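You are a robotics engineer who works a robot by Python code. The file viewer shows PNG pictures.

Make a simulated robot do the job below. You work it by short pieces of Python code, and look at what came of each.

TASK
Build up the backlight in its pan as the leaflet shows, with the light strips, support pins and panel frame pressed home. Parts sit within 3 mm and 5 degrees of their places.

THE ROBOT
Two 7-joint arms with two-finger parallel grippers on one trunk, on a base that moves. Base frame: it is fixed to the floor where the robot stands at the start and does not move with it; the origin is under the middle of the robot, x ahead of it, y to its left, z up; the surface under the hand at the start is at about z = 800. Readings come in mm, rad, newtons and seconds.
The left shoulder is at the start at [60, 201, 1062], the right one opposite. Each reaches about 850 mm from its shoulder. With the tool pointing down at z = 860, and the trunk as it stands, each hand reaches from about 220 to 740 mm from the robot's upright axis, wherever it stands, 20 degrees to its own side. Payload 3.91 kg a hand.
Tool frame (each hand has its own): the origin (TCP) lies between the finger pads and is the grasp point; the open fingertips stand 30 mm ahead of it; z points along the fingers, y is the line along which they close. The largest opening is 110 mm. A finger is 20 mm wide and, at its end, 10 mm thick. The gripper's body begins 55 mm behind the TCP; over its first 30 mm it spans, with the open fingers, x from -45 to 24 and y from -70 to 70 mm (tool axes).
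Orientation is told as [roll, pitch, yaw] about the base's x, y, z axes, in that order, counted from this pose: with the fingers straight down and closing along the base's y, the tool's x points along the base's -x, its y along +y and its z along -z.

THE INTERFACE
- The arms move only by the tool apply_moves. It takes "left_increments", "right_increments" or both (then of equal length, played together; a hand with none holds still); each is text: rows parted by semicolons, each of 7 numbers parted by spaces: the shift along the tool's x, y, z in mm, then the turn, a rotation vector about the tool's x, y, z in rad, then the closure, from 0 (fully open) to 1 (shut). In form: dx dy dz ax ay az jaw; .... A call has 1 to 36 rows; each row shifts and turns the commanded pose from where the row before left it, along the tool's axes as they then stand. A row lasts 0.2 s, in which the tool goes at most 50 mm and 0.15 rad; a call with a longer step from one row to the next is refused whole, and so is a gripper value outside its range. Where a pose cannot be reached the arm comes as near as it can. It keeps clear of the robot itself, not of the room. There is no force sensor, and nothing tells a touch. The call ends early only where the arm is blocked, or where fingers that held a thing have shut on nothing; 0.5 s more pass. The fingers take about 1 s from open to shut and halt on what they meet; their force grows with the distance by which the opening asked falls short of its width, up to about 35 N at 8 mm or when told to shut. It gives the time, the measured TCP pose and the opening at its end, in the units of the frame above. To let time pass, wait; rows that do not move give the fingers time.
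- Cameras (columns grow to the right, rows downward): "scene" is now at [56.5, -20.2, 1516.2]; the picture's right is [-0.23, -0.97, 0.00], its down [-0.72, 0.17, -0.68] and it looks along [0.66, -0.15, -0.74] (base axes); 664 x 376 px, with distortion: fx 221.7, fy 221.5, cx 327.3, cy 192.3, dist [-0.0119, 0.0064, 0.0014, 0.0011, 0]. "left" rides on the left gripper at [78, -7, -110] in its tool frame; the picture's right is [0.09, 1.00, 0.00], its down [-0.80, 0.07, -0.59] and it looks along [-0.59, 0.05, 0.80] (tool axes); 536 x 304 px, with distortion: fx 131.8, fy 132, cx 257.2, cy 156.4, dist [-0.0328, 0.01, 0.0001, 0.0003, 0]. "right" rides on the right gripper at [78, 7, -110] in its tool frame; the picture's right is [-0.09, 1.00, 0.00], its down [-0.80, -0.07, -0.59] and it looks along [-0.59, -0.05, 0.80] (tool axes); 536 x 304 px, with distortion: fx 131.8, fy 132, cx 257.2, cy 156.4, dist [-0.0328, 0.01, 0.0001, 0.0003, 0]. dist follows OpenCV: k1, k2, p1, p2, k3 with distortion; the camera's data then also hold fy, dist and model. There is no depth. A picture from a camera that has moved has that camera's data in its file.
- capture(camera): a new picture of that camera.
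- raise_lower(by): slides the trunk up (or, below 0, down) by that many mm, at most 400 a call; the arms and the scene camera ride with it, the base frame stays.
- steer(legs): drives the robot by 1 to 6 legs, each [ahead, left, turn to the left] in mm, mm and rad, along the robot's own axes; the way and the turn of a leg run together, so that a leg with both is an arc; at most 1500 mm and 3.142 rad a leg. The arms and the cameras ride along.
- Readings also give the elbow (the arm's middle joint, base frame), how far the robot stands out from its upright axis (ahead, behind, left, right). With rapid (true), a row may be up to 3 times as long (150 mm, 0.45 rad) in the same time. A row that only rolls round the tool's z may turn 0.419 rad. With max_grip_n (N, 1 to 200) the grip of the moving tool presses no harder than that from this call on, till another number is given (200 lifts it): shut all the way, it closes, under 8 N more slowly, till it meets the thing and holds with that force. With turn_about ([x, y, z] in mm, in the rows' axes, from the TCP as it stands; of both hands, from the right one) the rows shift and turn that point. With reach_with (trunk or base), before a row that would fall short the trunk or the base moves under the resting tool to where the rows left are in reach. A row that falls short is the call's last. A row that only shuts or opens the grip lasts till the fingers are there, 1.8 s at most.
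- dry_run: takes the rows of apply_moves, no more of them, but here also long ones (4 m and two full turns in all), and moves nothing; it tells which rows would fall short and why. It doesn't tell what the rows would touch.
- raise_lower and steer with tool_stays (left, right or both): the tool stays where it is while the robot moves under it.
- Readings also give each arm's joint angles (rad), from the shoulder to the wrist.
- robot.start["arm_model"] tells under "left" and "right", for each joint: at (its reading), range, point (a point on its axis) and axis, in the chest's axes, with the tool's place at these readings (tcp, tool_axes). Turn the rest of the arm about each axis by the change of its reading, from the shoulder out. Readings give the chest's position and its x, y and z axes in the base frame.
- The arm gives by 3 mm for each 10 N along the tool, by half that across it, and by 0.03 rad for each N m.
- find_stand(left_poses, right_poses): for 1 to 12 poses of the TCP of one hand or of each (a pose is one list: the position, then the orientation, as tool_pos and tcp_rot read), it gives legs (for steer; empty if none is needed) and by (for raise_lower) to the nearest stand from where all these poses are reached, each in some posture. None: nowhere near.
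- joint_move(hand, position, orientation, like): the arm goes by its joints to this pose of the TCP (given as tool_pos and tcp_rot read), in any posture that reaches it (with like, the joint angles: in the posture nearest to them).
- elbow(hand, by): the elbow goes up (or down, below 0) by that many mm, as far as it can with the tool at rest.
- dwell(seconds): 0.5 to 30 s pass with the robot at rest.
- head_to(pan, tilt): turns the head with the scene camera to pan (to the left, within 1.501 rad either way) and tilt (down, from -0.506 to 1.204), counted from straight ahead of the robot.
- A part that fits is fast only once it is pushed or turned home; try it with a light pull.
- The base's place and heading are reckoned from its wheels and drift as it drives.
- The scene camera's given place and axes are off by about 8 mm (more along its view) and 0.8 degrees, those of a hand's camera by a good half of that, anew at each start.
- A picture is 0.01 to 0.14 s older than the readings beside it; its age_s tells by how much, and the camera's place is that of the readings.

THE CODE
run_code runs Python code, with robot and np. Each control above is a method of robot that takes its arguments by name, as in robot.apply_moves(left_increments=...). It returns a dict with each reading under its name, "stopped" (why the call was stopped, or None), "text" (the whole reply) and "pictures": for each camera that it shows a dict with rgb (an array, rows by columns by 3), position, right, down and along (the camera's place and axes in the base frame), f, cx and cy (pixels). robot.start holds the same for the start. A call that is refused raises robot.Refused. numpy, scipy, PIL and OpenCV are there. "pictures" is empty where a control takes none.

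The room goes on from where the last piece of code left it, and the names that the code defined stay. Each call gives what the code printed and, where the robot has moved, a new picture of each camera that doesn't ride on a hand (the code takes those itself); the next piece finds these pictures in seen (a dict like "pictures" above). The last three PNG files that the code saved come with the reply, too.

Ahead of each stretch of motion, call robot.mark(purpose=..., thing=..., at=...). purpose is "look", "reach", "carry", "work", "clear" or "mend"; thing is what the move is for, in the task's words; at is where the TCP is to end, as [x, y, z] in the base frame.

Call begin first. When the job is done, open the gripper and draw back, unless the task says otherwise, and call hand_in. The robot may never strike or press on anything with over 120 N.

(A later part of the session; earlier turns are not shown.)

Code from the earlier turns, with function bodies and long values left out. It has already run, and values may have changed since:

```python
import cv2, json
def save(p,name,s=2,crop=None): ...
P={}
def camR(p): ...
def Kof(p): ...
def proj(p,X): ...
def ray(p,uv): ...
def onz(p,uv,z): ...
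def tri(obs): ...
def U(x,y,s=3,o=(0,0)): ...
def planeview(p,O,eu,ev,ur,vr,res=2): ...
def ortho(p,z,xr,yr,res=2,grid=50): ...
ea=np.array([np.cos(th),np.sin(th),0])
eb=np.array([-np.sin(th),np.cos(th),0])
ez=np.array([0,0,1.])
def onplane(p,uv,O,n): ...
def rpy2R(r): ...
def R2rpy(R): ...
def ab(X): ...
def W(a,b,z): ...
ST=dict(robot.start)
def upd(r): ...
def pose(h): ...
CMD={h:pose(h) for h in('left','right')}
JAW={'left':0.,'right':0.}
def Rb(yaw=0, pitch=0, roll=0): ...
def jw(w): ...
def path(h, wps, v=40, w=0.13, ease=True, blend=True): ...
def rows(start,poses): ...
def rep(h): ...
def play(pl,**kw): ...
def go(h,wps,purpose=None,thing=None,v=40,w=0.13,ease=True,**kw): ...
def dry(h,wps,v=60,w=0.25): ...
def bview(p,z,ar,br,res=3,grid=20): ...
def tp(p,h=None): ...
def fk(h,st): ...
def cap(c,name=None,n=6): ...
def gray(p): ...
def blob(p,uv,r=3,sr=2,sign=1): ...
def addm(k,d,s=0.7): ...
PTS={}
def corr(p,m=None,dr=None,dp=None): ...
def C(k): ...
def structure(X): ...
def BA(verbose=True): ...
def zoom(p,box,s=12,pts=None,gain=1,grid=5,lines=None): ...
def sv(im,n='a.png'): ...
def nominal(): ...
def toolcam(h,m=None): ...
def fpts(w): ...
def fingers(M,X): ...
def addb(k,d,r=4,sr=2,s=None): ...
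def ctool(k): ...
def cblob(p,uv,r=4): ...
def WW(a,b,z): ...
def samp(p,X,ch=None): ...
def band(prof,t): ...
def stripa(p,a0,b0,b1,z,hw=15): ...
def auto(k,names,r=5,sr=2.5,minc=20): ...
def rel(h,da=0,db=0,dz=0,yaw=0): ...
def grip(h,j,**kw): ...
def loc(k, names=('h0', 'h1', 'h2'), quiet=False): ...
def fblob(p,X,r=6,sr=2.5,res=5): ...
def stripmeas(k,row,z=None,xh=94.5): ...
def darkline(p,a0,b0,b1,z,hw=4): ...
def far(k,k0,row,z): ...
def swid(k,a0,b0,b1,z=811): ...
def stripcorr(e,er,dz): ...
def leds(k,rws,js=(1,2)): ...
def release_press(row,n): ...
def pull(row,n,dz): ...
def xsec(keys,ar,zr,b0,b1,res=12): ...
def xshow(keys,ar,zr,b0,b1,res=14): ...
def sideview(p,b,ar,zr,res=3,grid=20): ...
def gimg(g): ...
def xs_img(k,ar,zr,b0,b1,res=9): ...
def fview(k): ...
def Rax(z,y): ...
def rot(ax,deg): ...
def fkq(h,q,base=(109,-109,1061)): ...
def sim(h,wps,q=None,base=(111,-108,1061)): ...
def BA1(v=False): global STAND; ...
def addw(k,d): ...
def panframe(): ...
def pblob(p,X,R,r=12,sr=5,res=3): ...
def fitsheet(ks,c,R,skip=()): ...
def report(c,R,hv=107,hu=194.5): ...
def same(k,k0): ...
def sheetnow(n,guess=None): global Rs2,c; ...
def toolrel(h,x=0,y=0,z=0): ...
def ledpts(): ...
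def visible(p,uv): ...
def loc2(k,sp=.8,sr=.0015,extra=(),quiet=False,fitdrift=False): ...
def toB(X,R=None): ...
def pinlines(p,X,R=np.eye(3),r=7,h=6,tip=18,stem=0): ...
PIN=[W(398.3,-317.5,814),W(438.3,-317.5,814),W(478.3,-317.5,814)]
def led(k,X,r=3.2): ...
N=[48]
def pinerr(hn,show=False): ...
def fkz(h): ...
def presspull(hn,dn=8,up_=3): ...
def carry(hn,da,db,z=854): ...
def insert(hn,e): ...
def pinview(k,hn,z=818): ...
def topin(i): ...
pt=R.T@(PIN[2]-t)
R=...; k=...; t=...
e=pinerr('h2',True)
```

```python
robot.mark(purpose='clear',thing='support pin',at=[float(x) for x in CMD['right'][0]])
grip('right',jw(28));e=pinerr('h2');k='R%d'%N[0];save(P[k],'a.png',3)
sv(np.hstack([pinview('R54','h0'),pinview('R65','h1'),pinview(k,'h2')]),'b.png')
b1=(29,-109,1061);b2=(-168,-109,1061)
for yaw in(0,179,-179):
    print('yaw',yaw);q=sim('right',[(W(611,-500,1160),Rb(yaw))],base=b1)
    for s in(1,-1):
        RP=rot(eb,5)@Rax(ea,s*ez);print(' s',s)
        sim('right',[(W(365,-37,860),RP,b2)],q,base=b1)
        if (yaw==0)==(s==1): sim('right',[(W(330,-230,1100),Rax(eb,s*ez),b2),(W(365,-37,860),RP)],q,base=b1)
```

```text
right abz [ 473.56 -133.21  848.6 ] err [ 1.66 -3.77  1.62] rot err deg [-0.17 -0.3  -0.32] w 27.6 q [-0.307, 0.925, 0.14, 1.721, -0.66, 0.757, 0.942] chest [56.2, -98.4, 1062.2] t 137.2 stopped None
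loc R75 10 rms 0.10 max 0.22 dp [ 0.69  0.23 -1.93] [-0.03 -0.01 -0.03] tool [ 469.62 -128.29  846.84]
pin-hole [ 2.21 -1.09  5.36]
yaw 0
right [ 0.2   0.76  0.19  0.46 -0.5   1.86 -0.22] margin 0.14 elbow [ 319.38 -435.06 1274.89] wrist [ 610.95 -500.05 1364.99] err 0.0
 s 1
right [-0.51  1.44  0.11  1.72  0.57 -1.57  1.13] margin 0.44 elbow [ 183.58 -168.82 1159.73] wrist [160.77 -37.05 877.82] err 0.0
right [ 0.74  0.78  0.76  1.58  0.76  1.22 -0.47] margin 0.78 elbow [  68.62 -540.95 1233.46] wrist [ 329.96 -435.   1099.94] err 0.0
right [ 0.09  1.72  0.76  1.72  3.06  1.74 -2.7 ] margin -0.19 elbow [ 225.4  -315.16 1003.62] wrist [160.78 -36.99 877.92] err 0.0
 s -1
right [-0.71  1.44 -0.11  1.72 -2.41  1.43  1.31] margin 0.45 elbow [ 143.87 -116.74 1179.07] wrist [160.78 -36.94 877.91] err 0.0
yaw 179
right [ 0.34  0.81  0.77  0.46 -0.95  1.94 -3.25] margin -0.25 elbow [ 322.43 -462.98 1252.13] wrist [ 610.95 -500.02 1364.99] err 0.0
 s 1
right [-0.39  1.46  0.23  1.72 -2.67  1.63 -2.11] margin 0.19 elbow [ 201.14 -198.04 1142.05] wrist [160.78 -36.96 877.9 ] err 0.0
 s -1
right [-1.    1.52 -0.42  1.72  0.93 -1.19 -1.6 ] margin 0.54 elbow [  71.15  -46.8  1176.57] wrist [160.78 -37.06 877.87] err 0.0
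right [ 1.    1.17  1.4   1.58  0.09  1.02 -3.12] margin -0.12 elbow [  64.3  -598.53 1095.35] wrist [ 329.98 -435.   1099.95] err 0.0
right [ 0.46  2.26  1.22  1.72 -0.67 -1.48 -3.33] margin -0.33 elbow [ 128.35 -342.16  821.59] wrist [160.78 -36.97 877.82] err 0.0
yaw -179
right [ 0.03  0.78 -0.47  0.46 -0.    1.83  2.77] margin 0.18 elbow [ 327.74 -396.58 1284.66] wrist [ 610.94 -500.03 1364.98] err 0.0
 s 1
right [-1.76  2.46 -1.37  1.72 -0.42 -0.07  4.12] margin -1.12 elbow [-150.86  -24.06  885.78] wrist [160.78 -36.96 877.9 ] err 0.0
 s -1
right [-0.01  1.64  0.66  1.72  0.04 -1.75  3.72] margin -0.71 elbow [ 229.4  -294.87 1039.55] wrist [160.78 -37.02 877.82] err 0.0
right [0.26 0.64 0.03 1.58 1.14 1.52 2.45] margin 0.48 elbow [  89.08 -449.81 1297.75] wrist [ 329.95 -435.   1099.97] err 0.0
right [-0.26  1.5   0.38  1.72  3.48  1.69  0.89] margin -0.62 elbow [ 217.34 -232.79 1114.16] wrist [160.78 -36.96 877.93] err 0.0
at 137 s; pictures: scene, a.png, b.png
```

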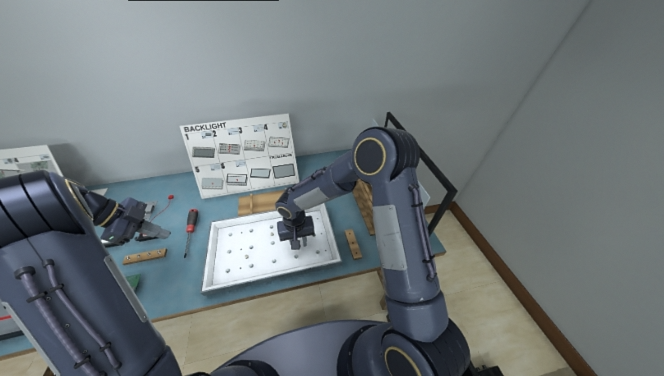

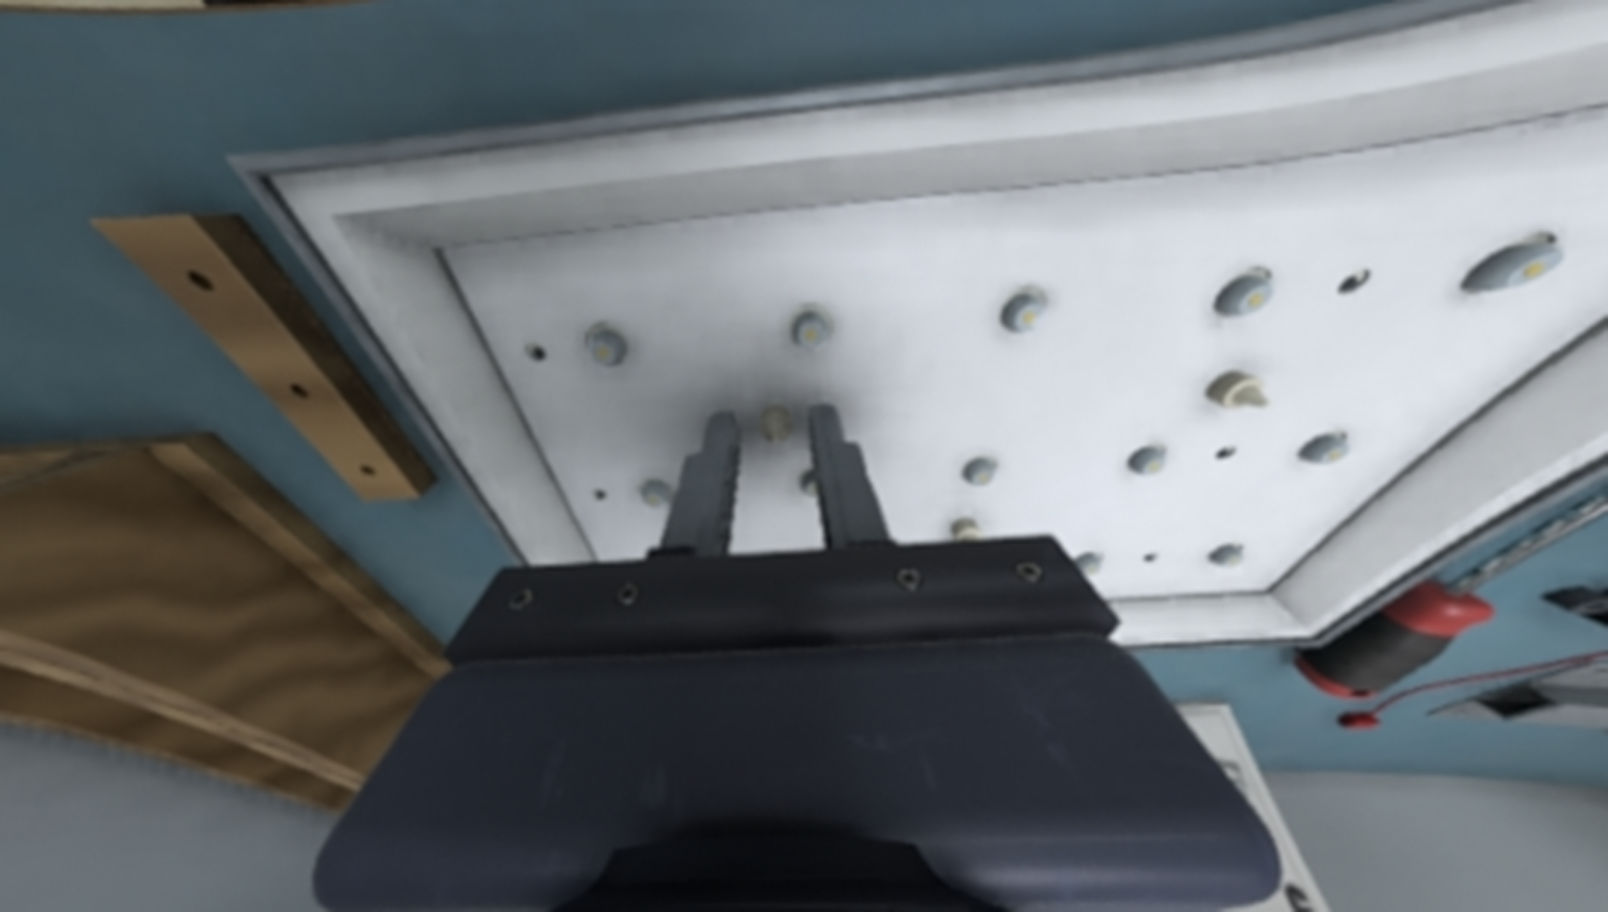

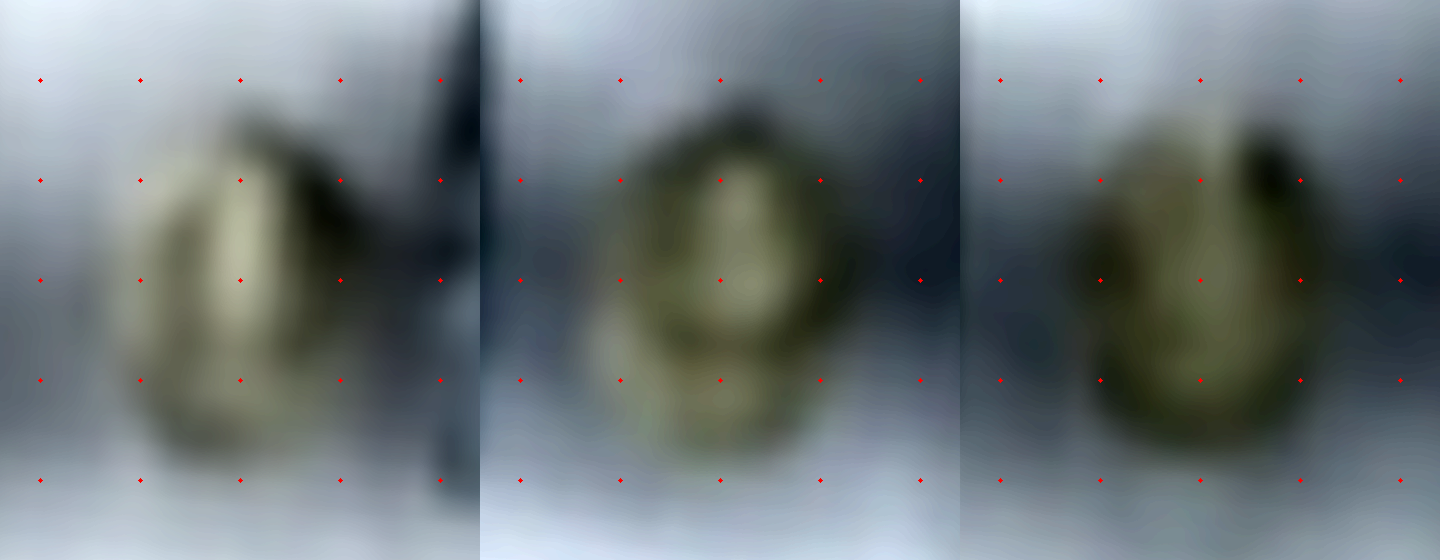

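```python
go('right',[rel('right',0,0,24)+(None,24),(W(545,-235,905),Rb(.3,.3),jw(30))],'reach','diffuser plate')
N[0]+=1;k='R%d'%N[0];cap('right',k,12);loc2(k);save(P[k],'a.png',3)
def pinside(k,hn):
    p=C(k);X=PTS[hn];d=X-p['position'];d[2]=0;d/=np.linalg.norm(d);s=np.cross(d,ez)
    im=planeview(p,X,s,-ez,(-12,12),(-30,8),16).astype(float);im=np.clip((im-im.min())/(im.max()-im.min())*255,0,255).astype(np.uint8)
    for z in range(-5,30,5): cv2.line(im,(0,(30-z)*16),(384,(30-z)*16),(255,0,0),1);cv2.putText(im,str(z),(0,(30-z)*16),0,.5,(255,0,0),1)
    return im
sv(np.hstack([pinside(k,'h0'),pinside(k,'h1'),pinside(k,'h2'),pinside('R75','h0')]),'b.png')
pc,pR=panframe()
def panview(k,z,vr,ur,res=10,grid=5):
    p=C(k) if isinstance(k,str) else k;O=pc.copy();O[2]=z
    im=planeview(p,O,-pR[:,1],-pR[:,0],(-ur[1],-ur[0]),(-vr[1],-vr[0]),res).copy()
    for v in range(-(-vr[0]//grid)*grid,vr[1],grid):
        y=int(round((vr[1]-v)*res));cv2.putText(im,str(v),(2,y+4),0,.35,(255,0,255),1)
        for u in range(-(-ur[0]//grid)*grid,ur[1],grid): cv2.circle(im,(int(round((ur[1]-u)*res)),y),1,(255,0,0),-1)
    for u in range(-(-ur[0]//grid)*grid,ur[1],grid): cv2.putText(im,str(u),(int((ur[1]-u)*res)-12,10),0,.35,(255,0,255),1)
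    return im
sv(np.vstack([np.hstack([panview('R57',833,(95,145),(180,230)),panview(k,833,(95,145),(-230,-180)),panview('R57',833,(95,145),(-230,-180))]),np.hstack([panview('R48',833,(-145,-95),(180,230)),panview('R75',833,(-145,-95),(-230,-180)),panview('R46',833,(-145,-95),(-230,-180))])]),'c.png')
for kk in('R57',k,'R48','R75','R46'): print(kk,pR.T@(C(kk)['position']-pc))
```

```text
right abz [ 545.07 -235.71  907.7 ] err [ 0.07 -0.71  2.7 ] rot err deg [-0.06 -0.19 -0.29] w 30.8 q [-0.063, 0.794, 0.199, 1.546, -0.595, 0.977, 0.588] chest [56.3, -98.6, 1062.0] t 139.0 stopped None
loc R76 12 rms 0.11 max 0.26 dp [ 1.28  0.97 -1.55] [-0.03 -0.11 -0.1 ] tool [ 542.2 -230.9  908. ]
R57 [-46.69   7.66 156.98]
R76 [ -41.88 -187.37  209.31]
R48 [-109.63   95.05  158.75]
R75 [-114.3   -84.31  148.02]
R46 [-186.41 -273.08  146.67]
at 139 s; pictures: scene, a.png, b.png, c.png
```

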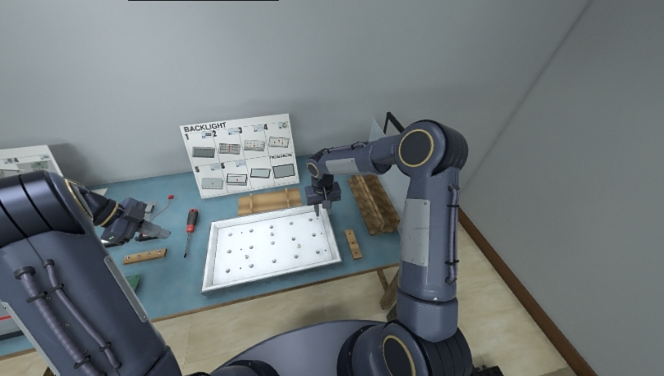

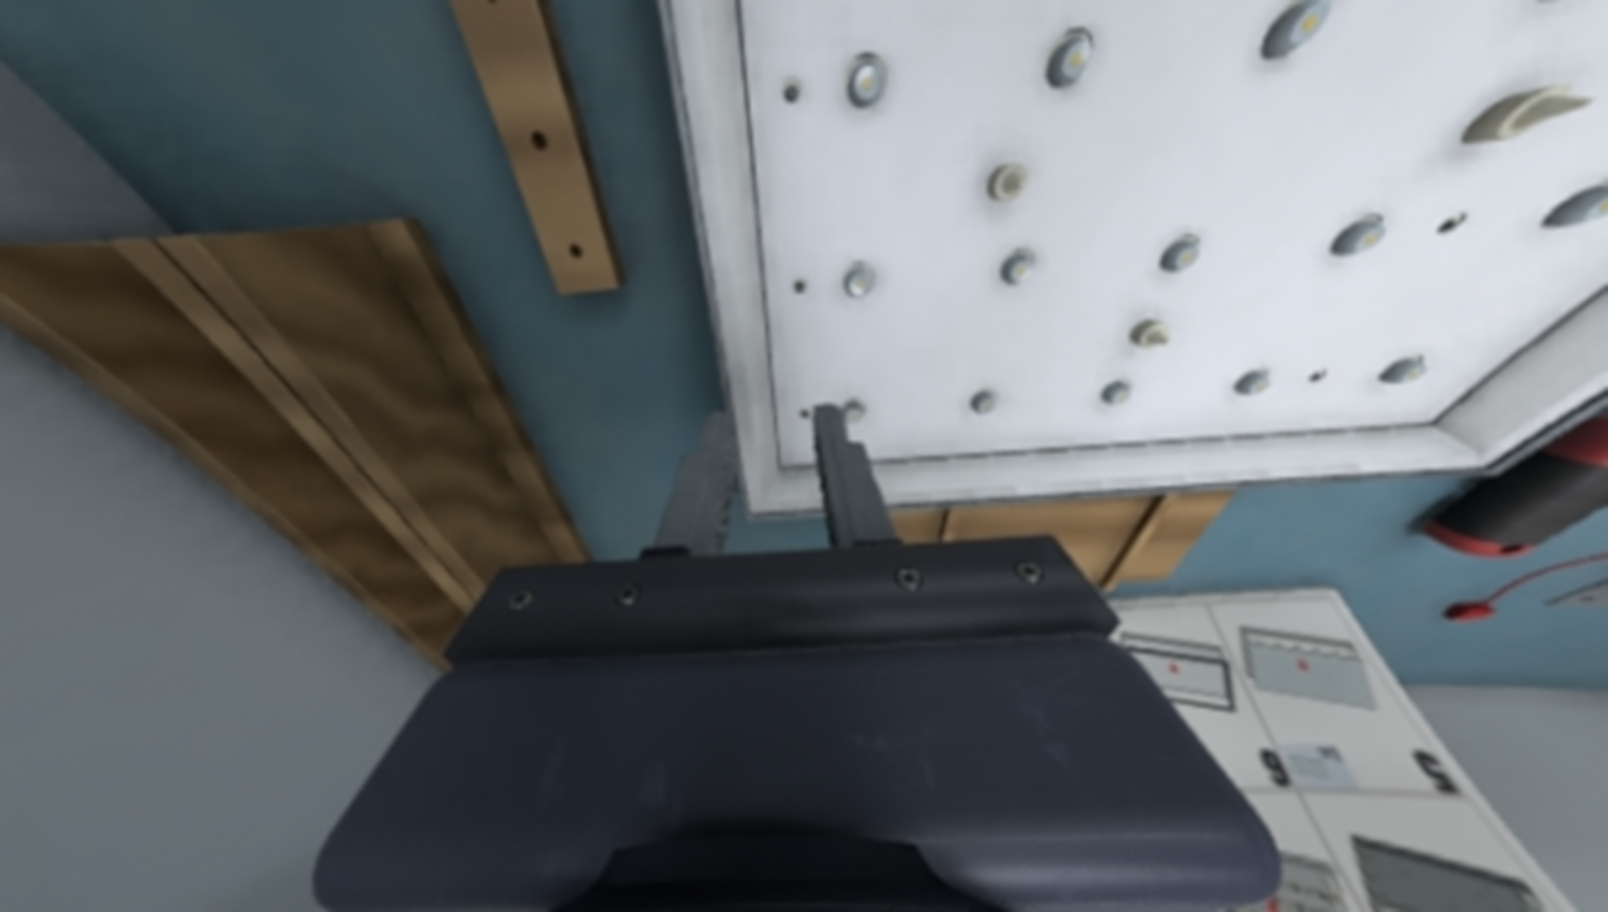

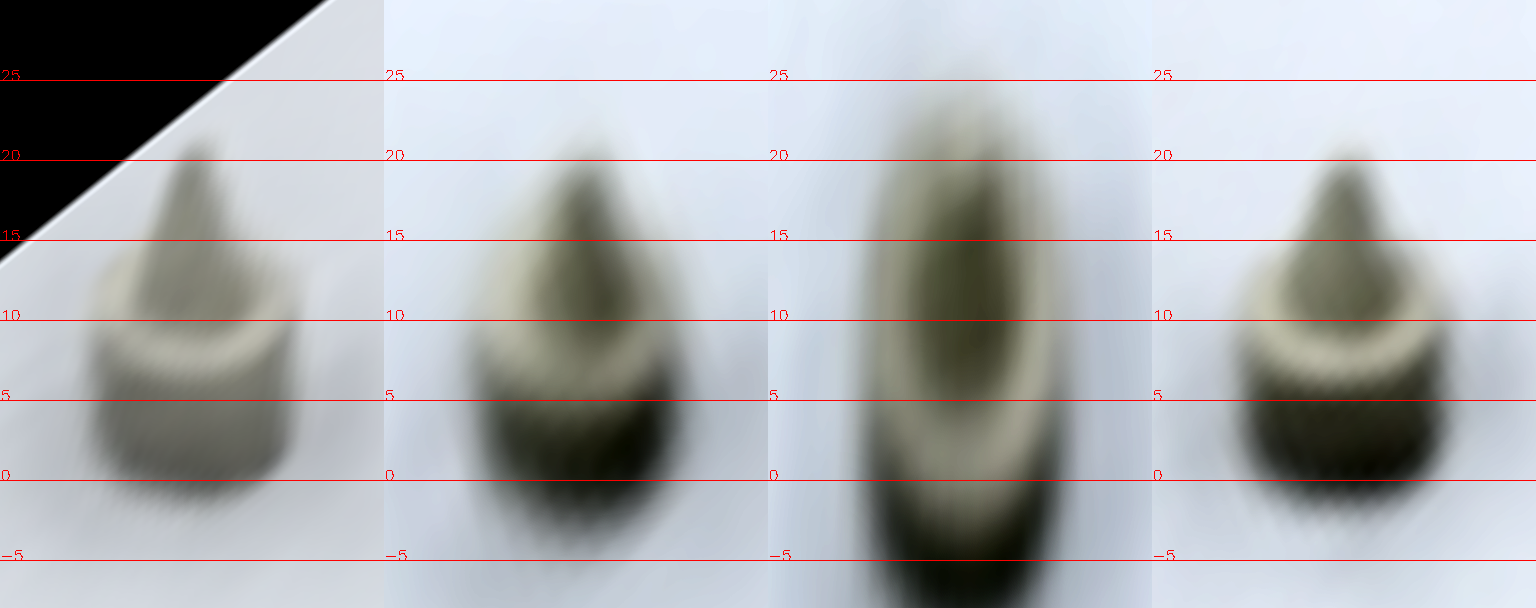

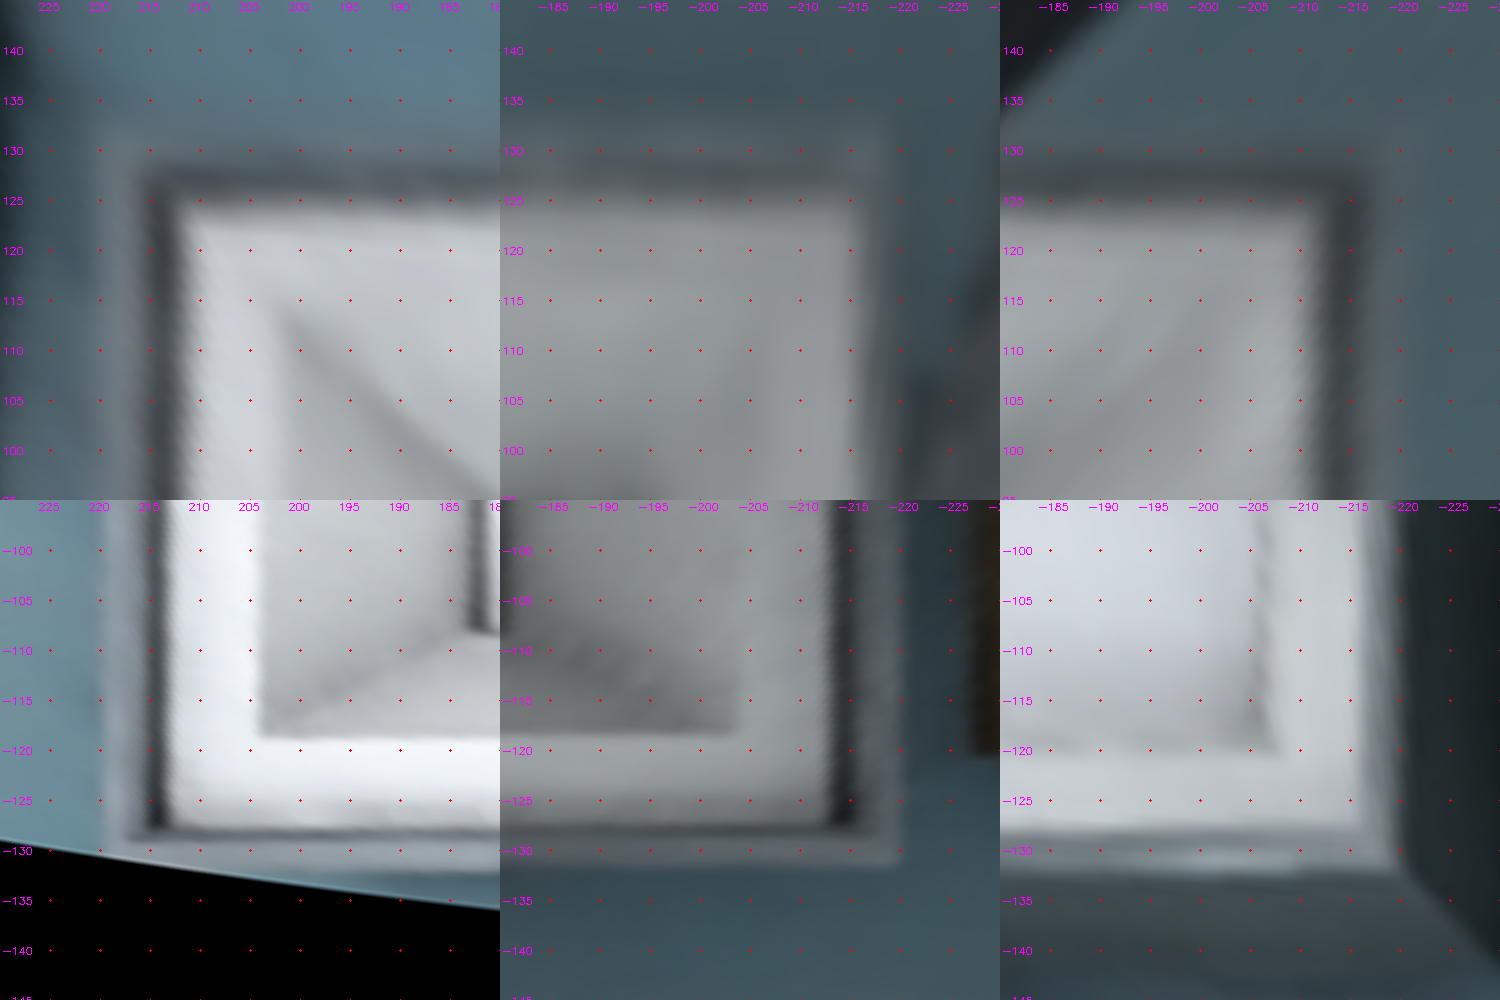

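```python
RD0=Rb(.6,.3)
d=dry('right',[toB(W(590,-360,1100),RD0),toB(W(608.5,-496,1125),RD0),toB(W(608.5,-496,1074),RD0),toB(W(608.5,-496,1150),RD0)])
if 'every' in d['text']:
    go('right',[toB(W(590,-360,1100),RD0),toB(W(604,-440,1128),RD0),toB(W(608.5,-496,1122),RD0)+(None,30)],'reach','diffuser plate',v=45)
    for cc in('left','right','scene'): save(cap(cc,cc[0].upper()+'80'),cc+'.png',3)
```

```text
9 every row is in reach
right abz [ 606.48 -504.56 1125.4 ] err [-3.67 -3.62  3.4 ] rot err deg [ 0.23 -0.24 -0.73] w 30.8 q [0.232, 0.71, 0.182, 0.661, -0.471, 1.721, -0.175] chest [56.7, -99.3, 1061.1] t 142.0 stopped None
at 142 s; pictures: scene, left.png, right.png, scene.png
```

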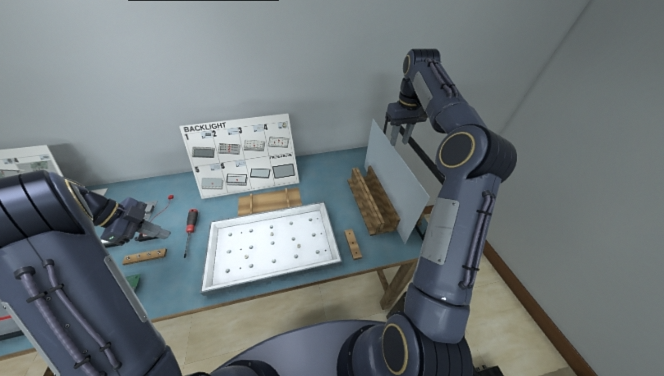

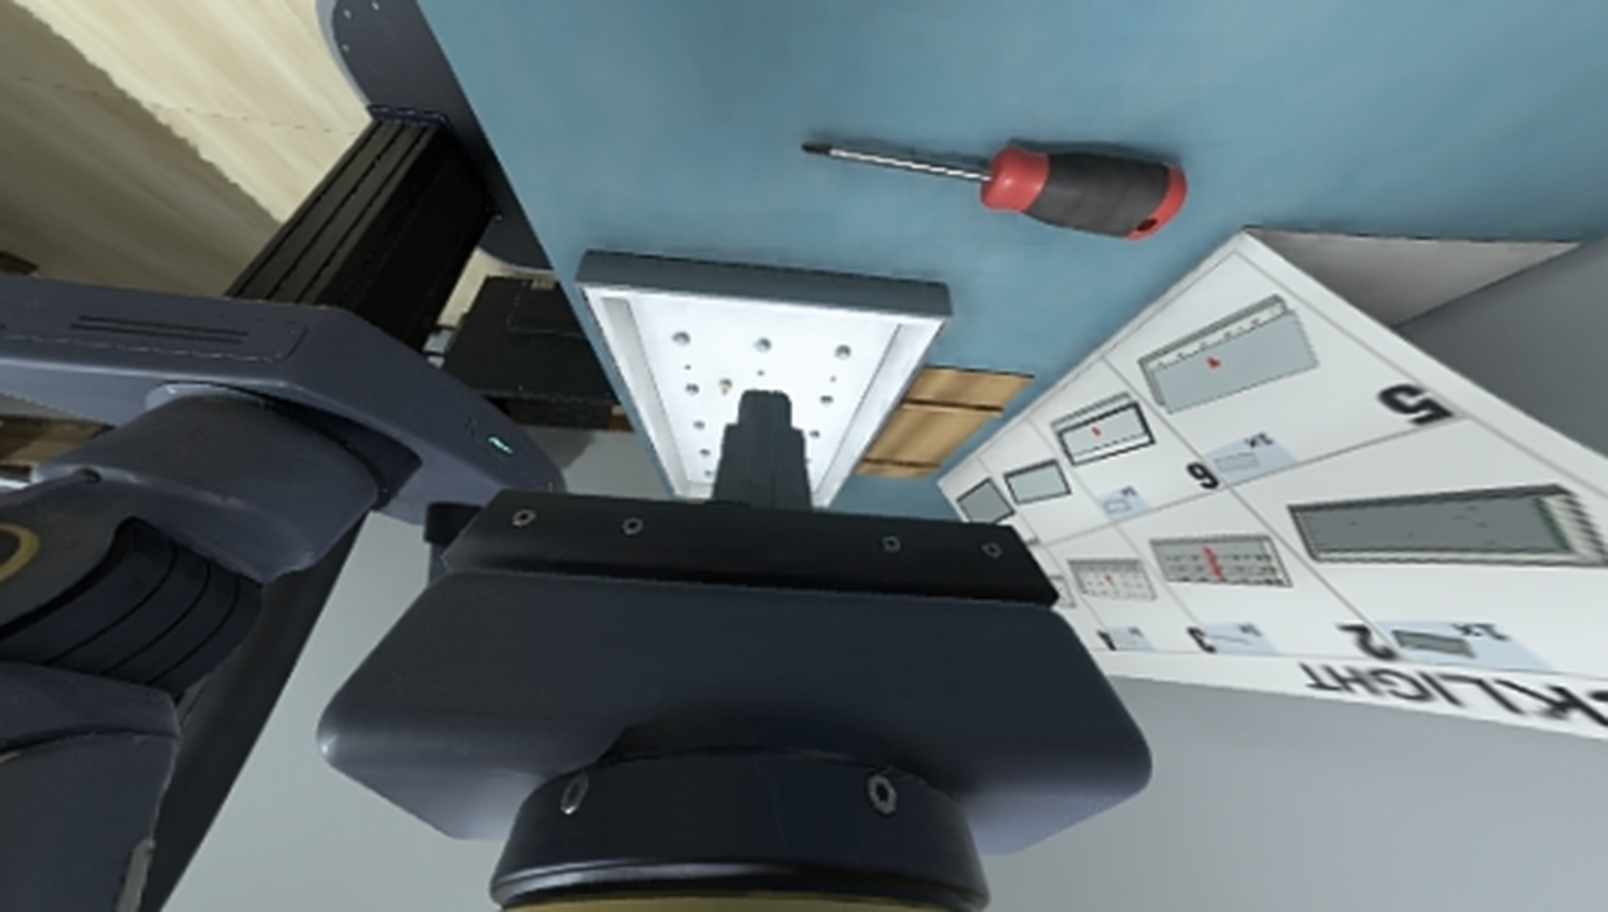

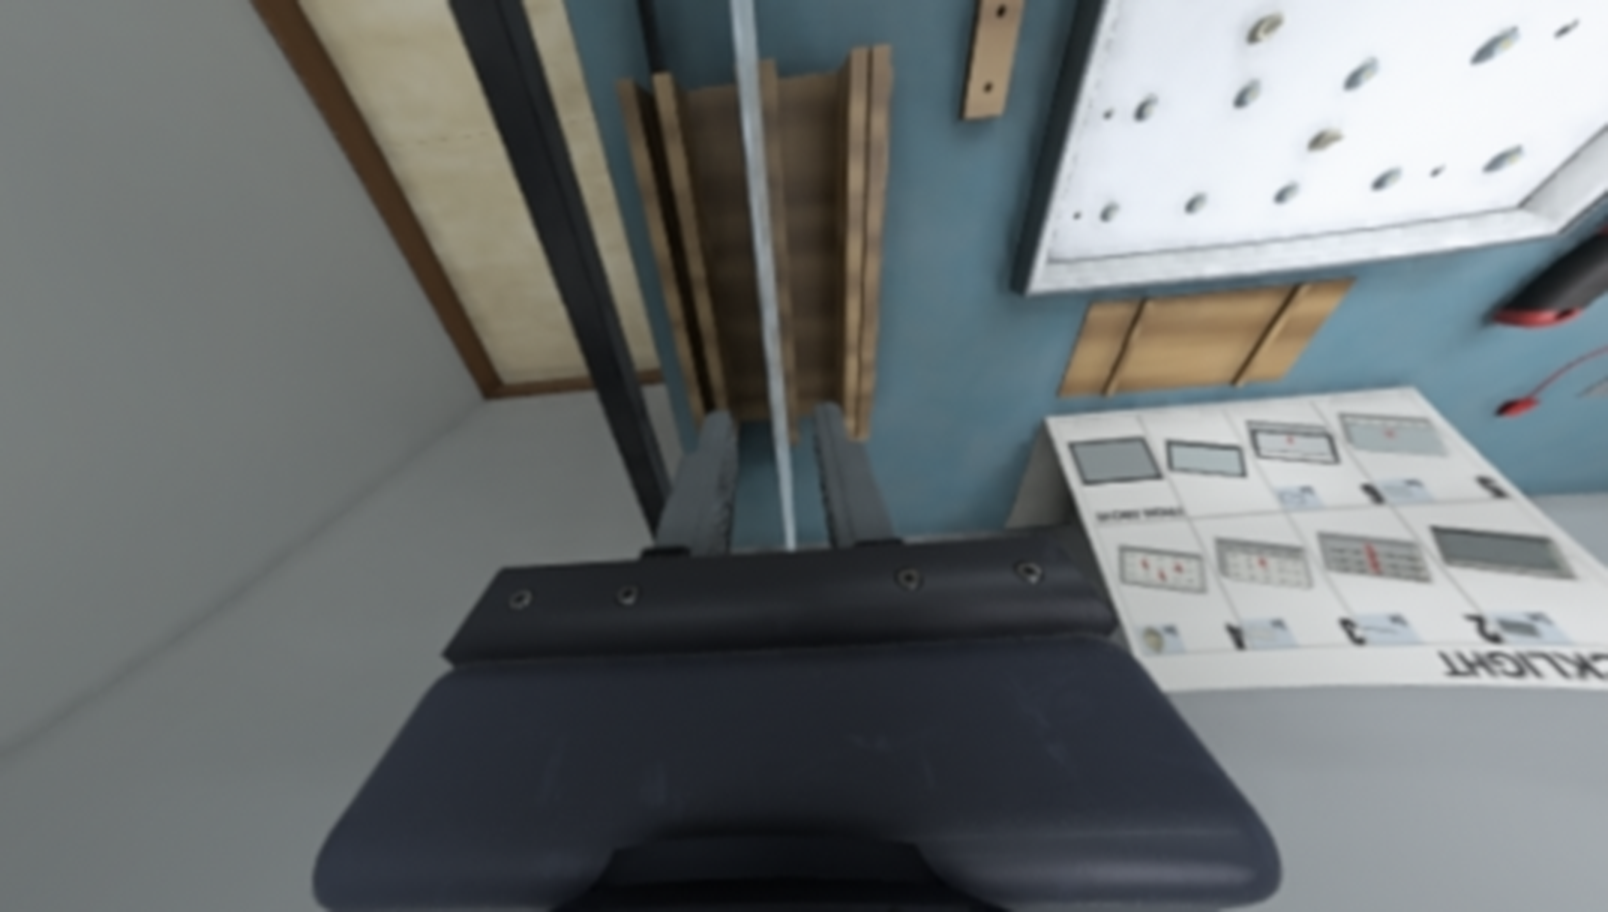

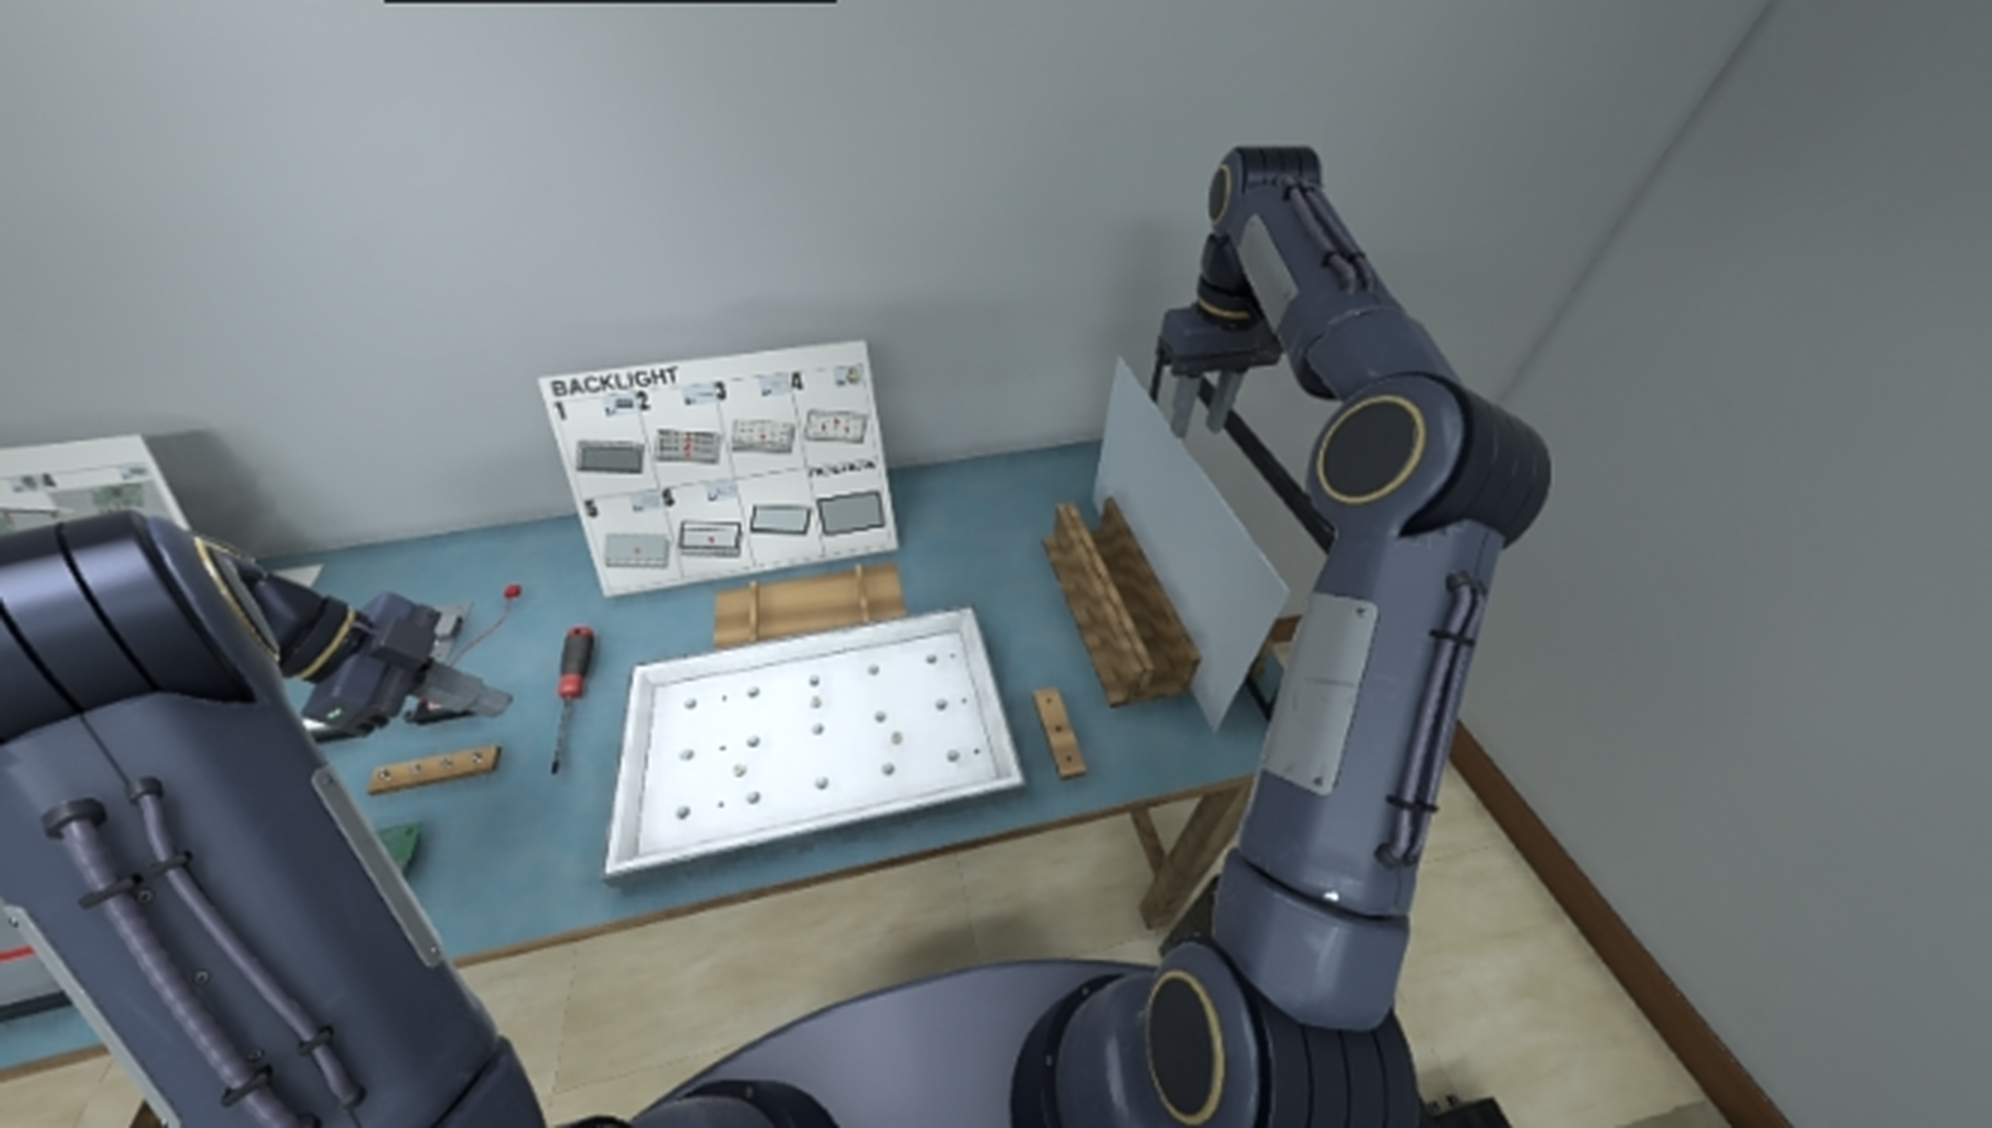

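```python
t,R=ctool('R80');print(ab(t))
es=[ab(onz(C('R80'),U(*xy),1064.5)) for xy in[(733,5),(748,150),(773,400),(787,540)]];print(es)
sv(zoom(P['R80'],(140,0,280,185),7,gain=2.2,grid=10),'c.png')
db=es[2][1]-ab(t)[1];print(db)
p_,R_=rel('right',608.5-ab(t)[0],db,1074.5-t[2],.4)
go('right',[(p_,R_)],'reach','diffuser plate',v=20)
grip('right',1)
cap('right','R81');cap('scene','S81');print(ab(ctool('R81')[0]))
if ST['right_width']<4:
    go('right',[rel('right',0,0,78)],'carry','diffuser plate',v=25)
    save(cap('right','R82'),'b.png',2);cap('scene','S82')
    sv(np.hstack([sideview(C(k),-496.5,(360,860),(780,1200),1.8) for k in('S81','S82')]),'a.png')
    RP=rot(eb,5)@Rax(ea,ez)
    for via in([],[(W(590,-400,1150),rot(ea,20)@CMD['right'][1])]):
        dry('right',via+[(W(365+195,-42,890),RP),(W(367+195,-42,850),RP)])
```

```text
[ 606.89 -499.27 1125.34]
[array([ 482.15, -500.18, 1064.5 ]), array([ 515.62, -499.91, 1064.5 ]), array([ 609.63, -499.63, 1064.5 ]), array([ 704.68, -499.32, 1064.5 ])]
-0.3578949428793976
right abz [ 606.7  -507.21 1074.3 ] err [-5.06 -5.91  3.14] rot err deg [ 0.06 -0.19 -0.56] w 30.8 q [0.297, 0.709, 0.223, 0.82, -0.49, 1.576, -0.145] chest [57.2, -98.0, 1060.7] t 143.2 stopped None
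right abz [ 607.61 -504.97 1074.7 ] err [-4.15 -3.67  3.54] rot err deg [ 0.46 -0.3  -0.62] w 1.3 q [0.298, 0.705, 0.225, 0.824, -0.485, 1.574, -0.143] chest [57.1, -97.8, 1060.6] t 144.2 stopped None
[ 606.41 -499.12 1074.56]
right abz [ 604.41 -504.53 1152.1 ] err [-7.35 -3.22  2.94] rot err deg [-0.06 -0.36 -0.5 ] w 1.3 q [0.216, 0.723, 0.209, 0.559, -0.504, 1.813, -0.197] chest [57.4, -98.1, 1060.6] t 145.7 stopped None
10 every row is in reach
10 every row is in reach
at 146 s; pictures: scene, c.png, b.png, a.png
```

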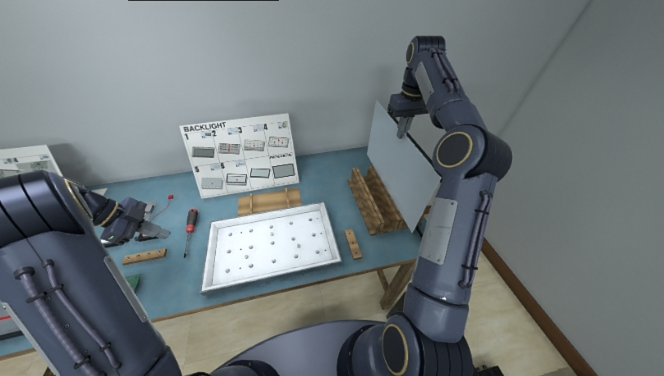

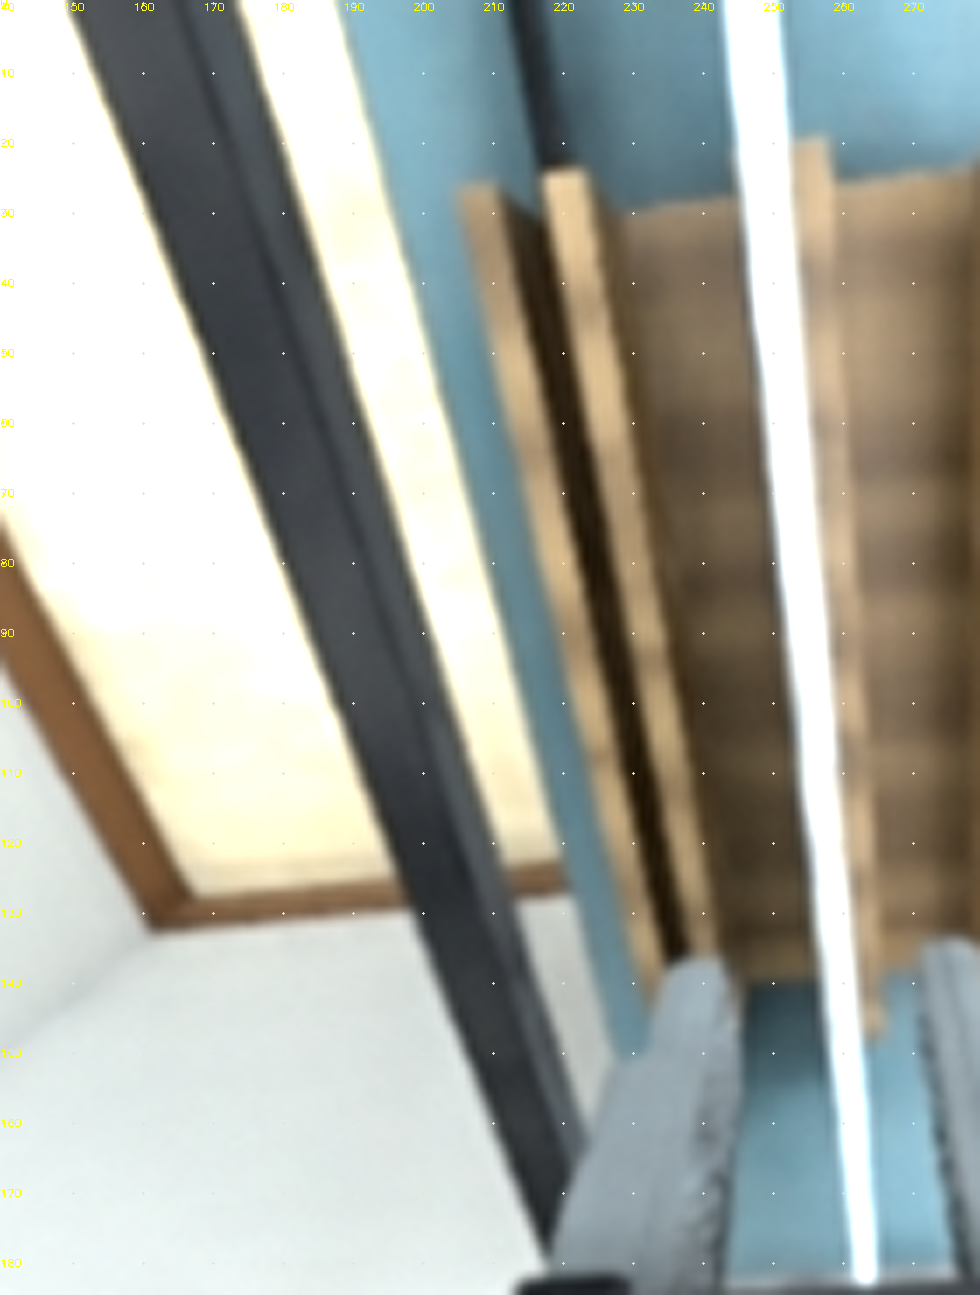

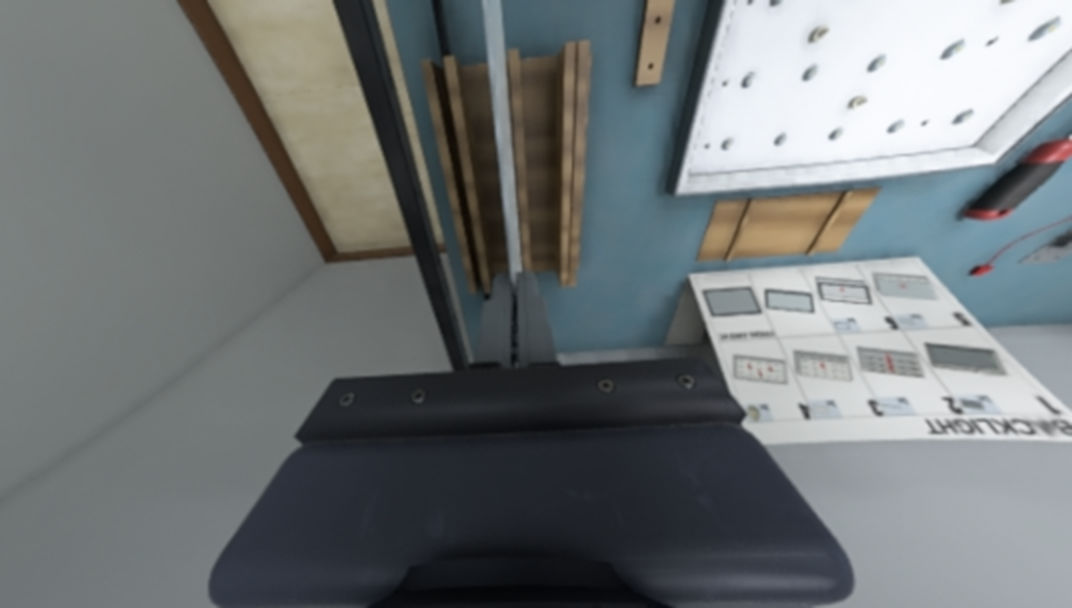

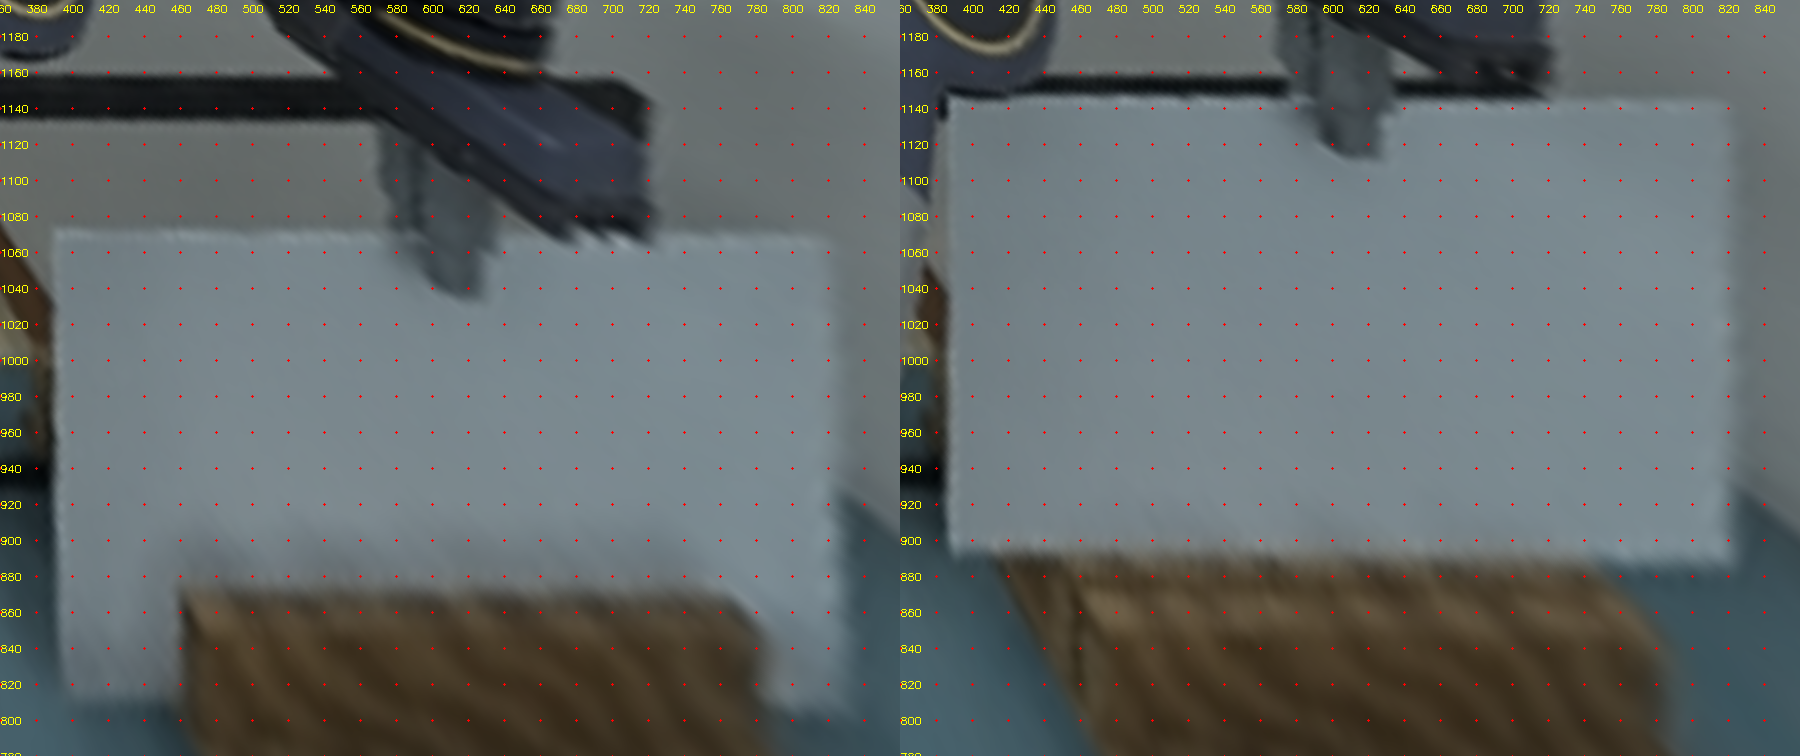

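```python
import inspect
cap('scene','S83');cap('right','R83');cap('left','L83')
save(P['S83'],'s.png',2);save(P['R83'],'r.png',2);save(P['L83'],'l.png',2)
print(CMD,JAW)
```

```text
{'left': (array([424.29, 377.88, 990.  ]), array([[-0.22,  0.97,  0.13],
       [ 0.84,  0.25, -0.48],
       [-0.5 , -0.  , -0.87]])), 'right': (array([ 720.66, -325.88, 1149.16]), array([[-0.96, -0.27, -0.01],
       [-0.27,  0.96, -0.  ],
       [ 0.01,  0.  , -1.  ]]))} {'left': 1.0, 'right': 1.0}
at 146 s; pictures: s.png, r.png, l.png
```

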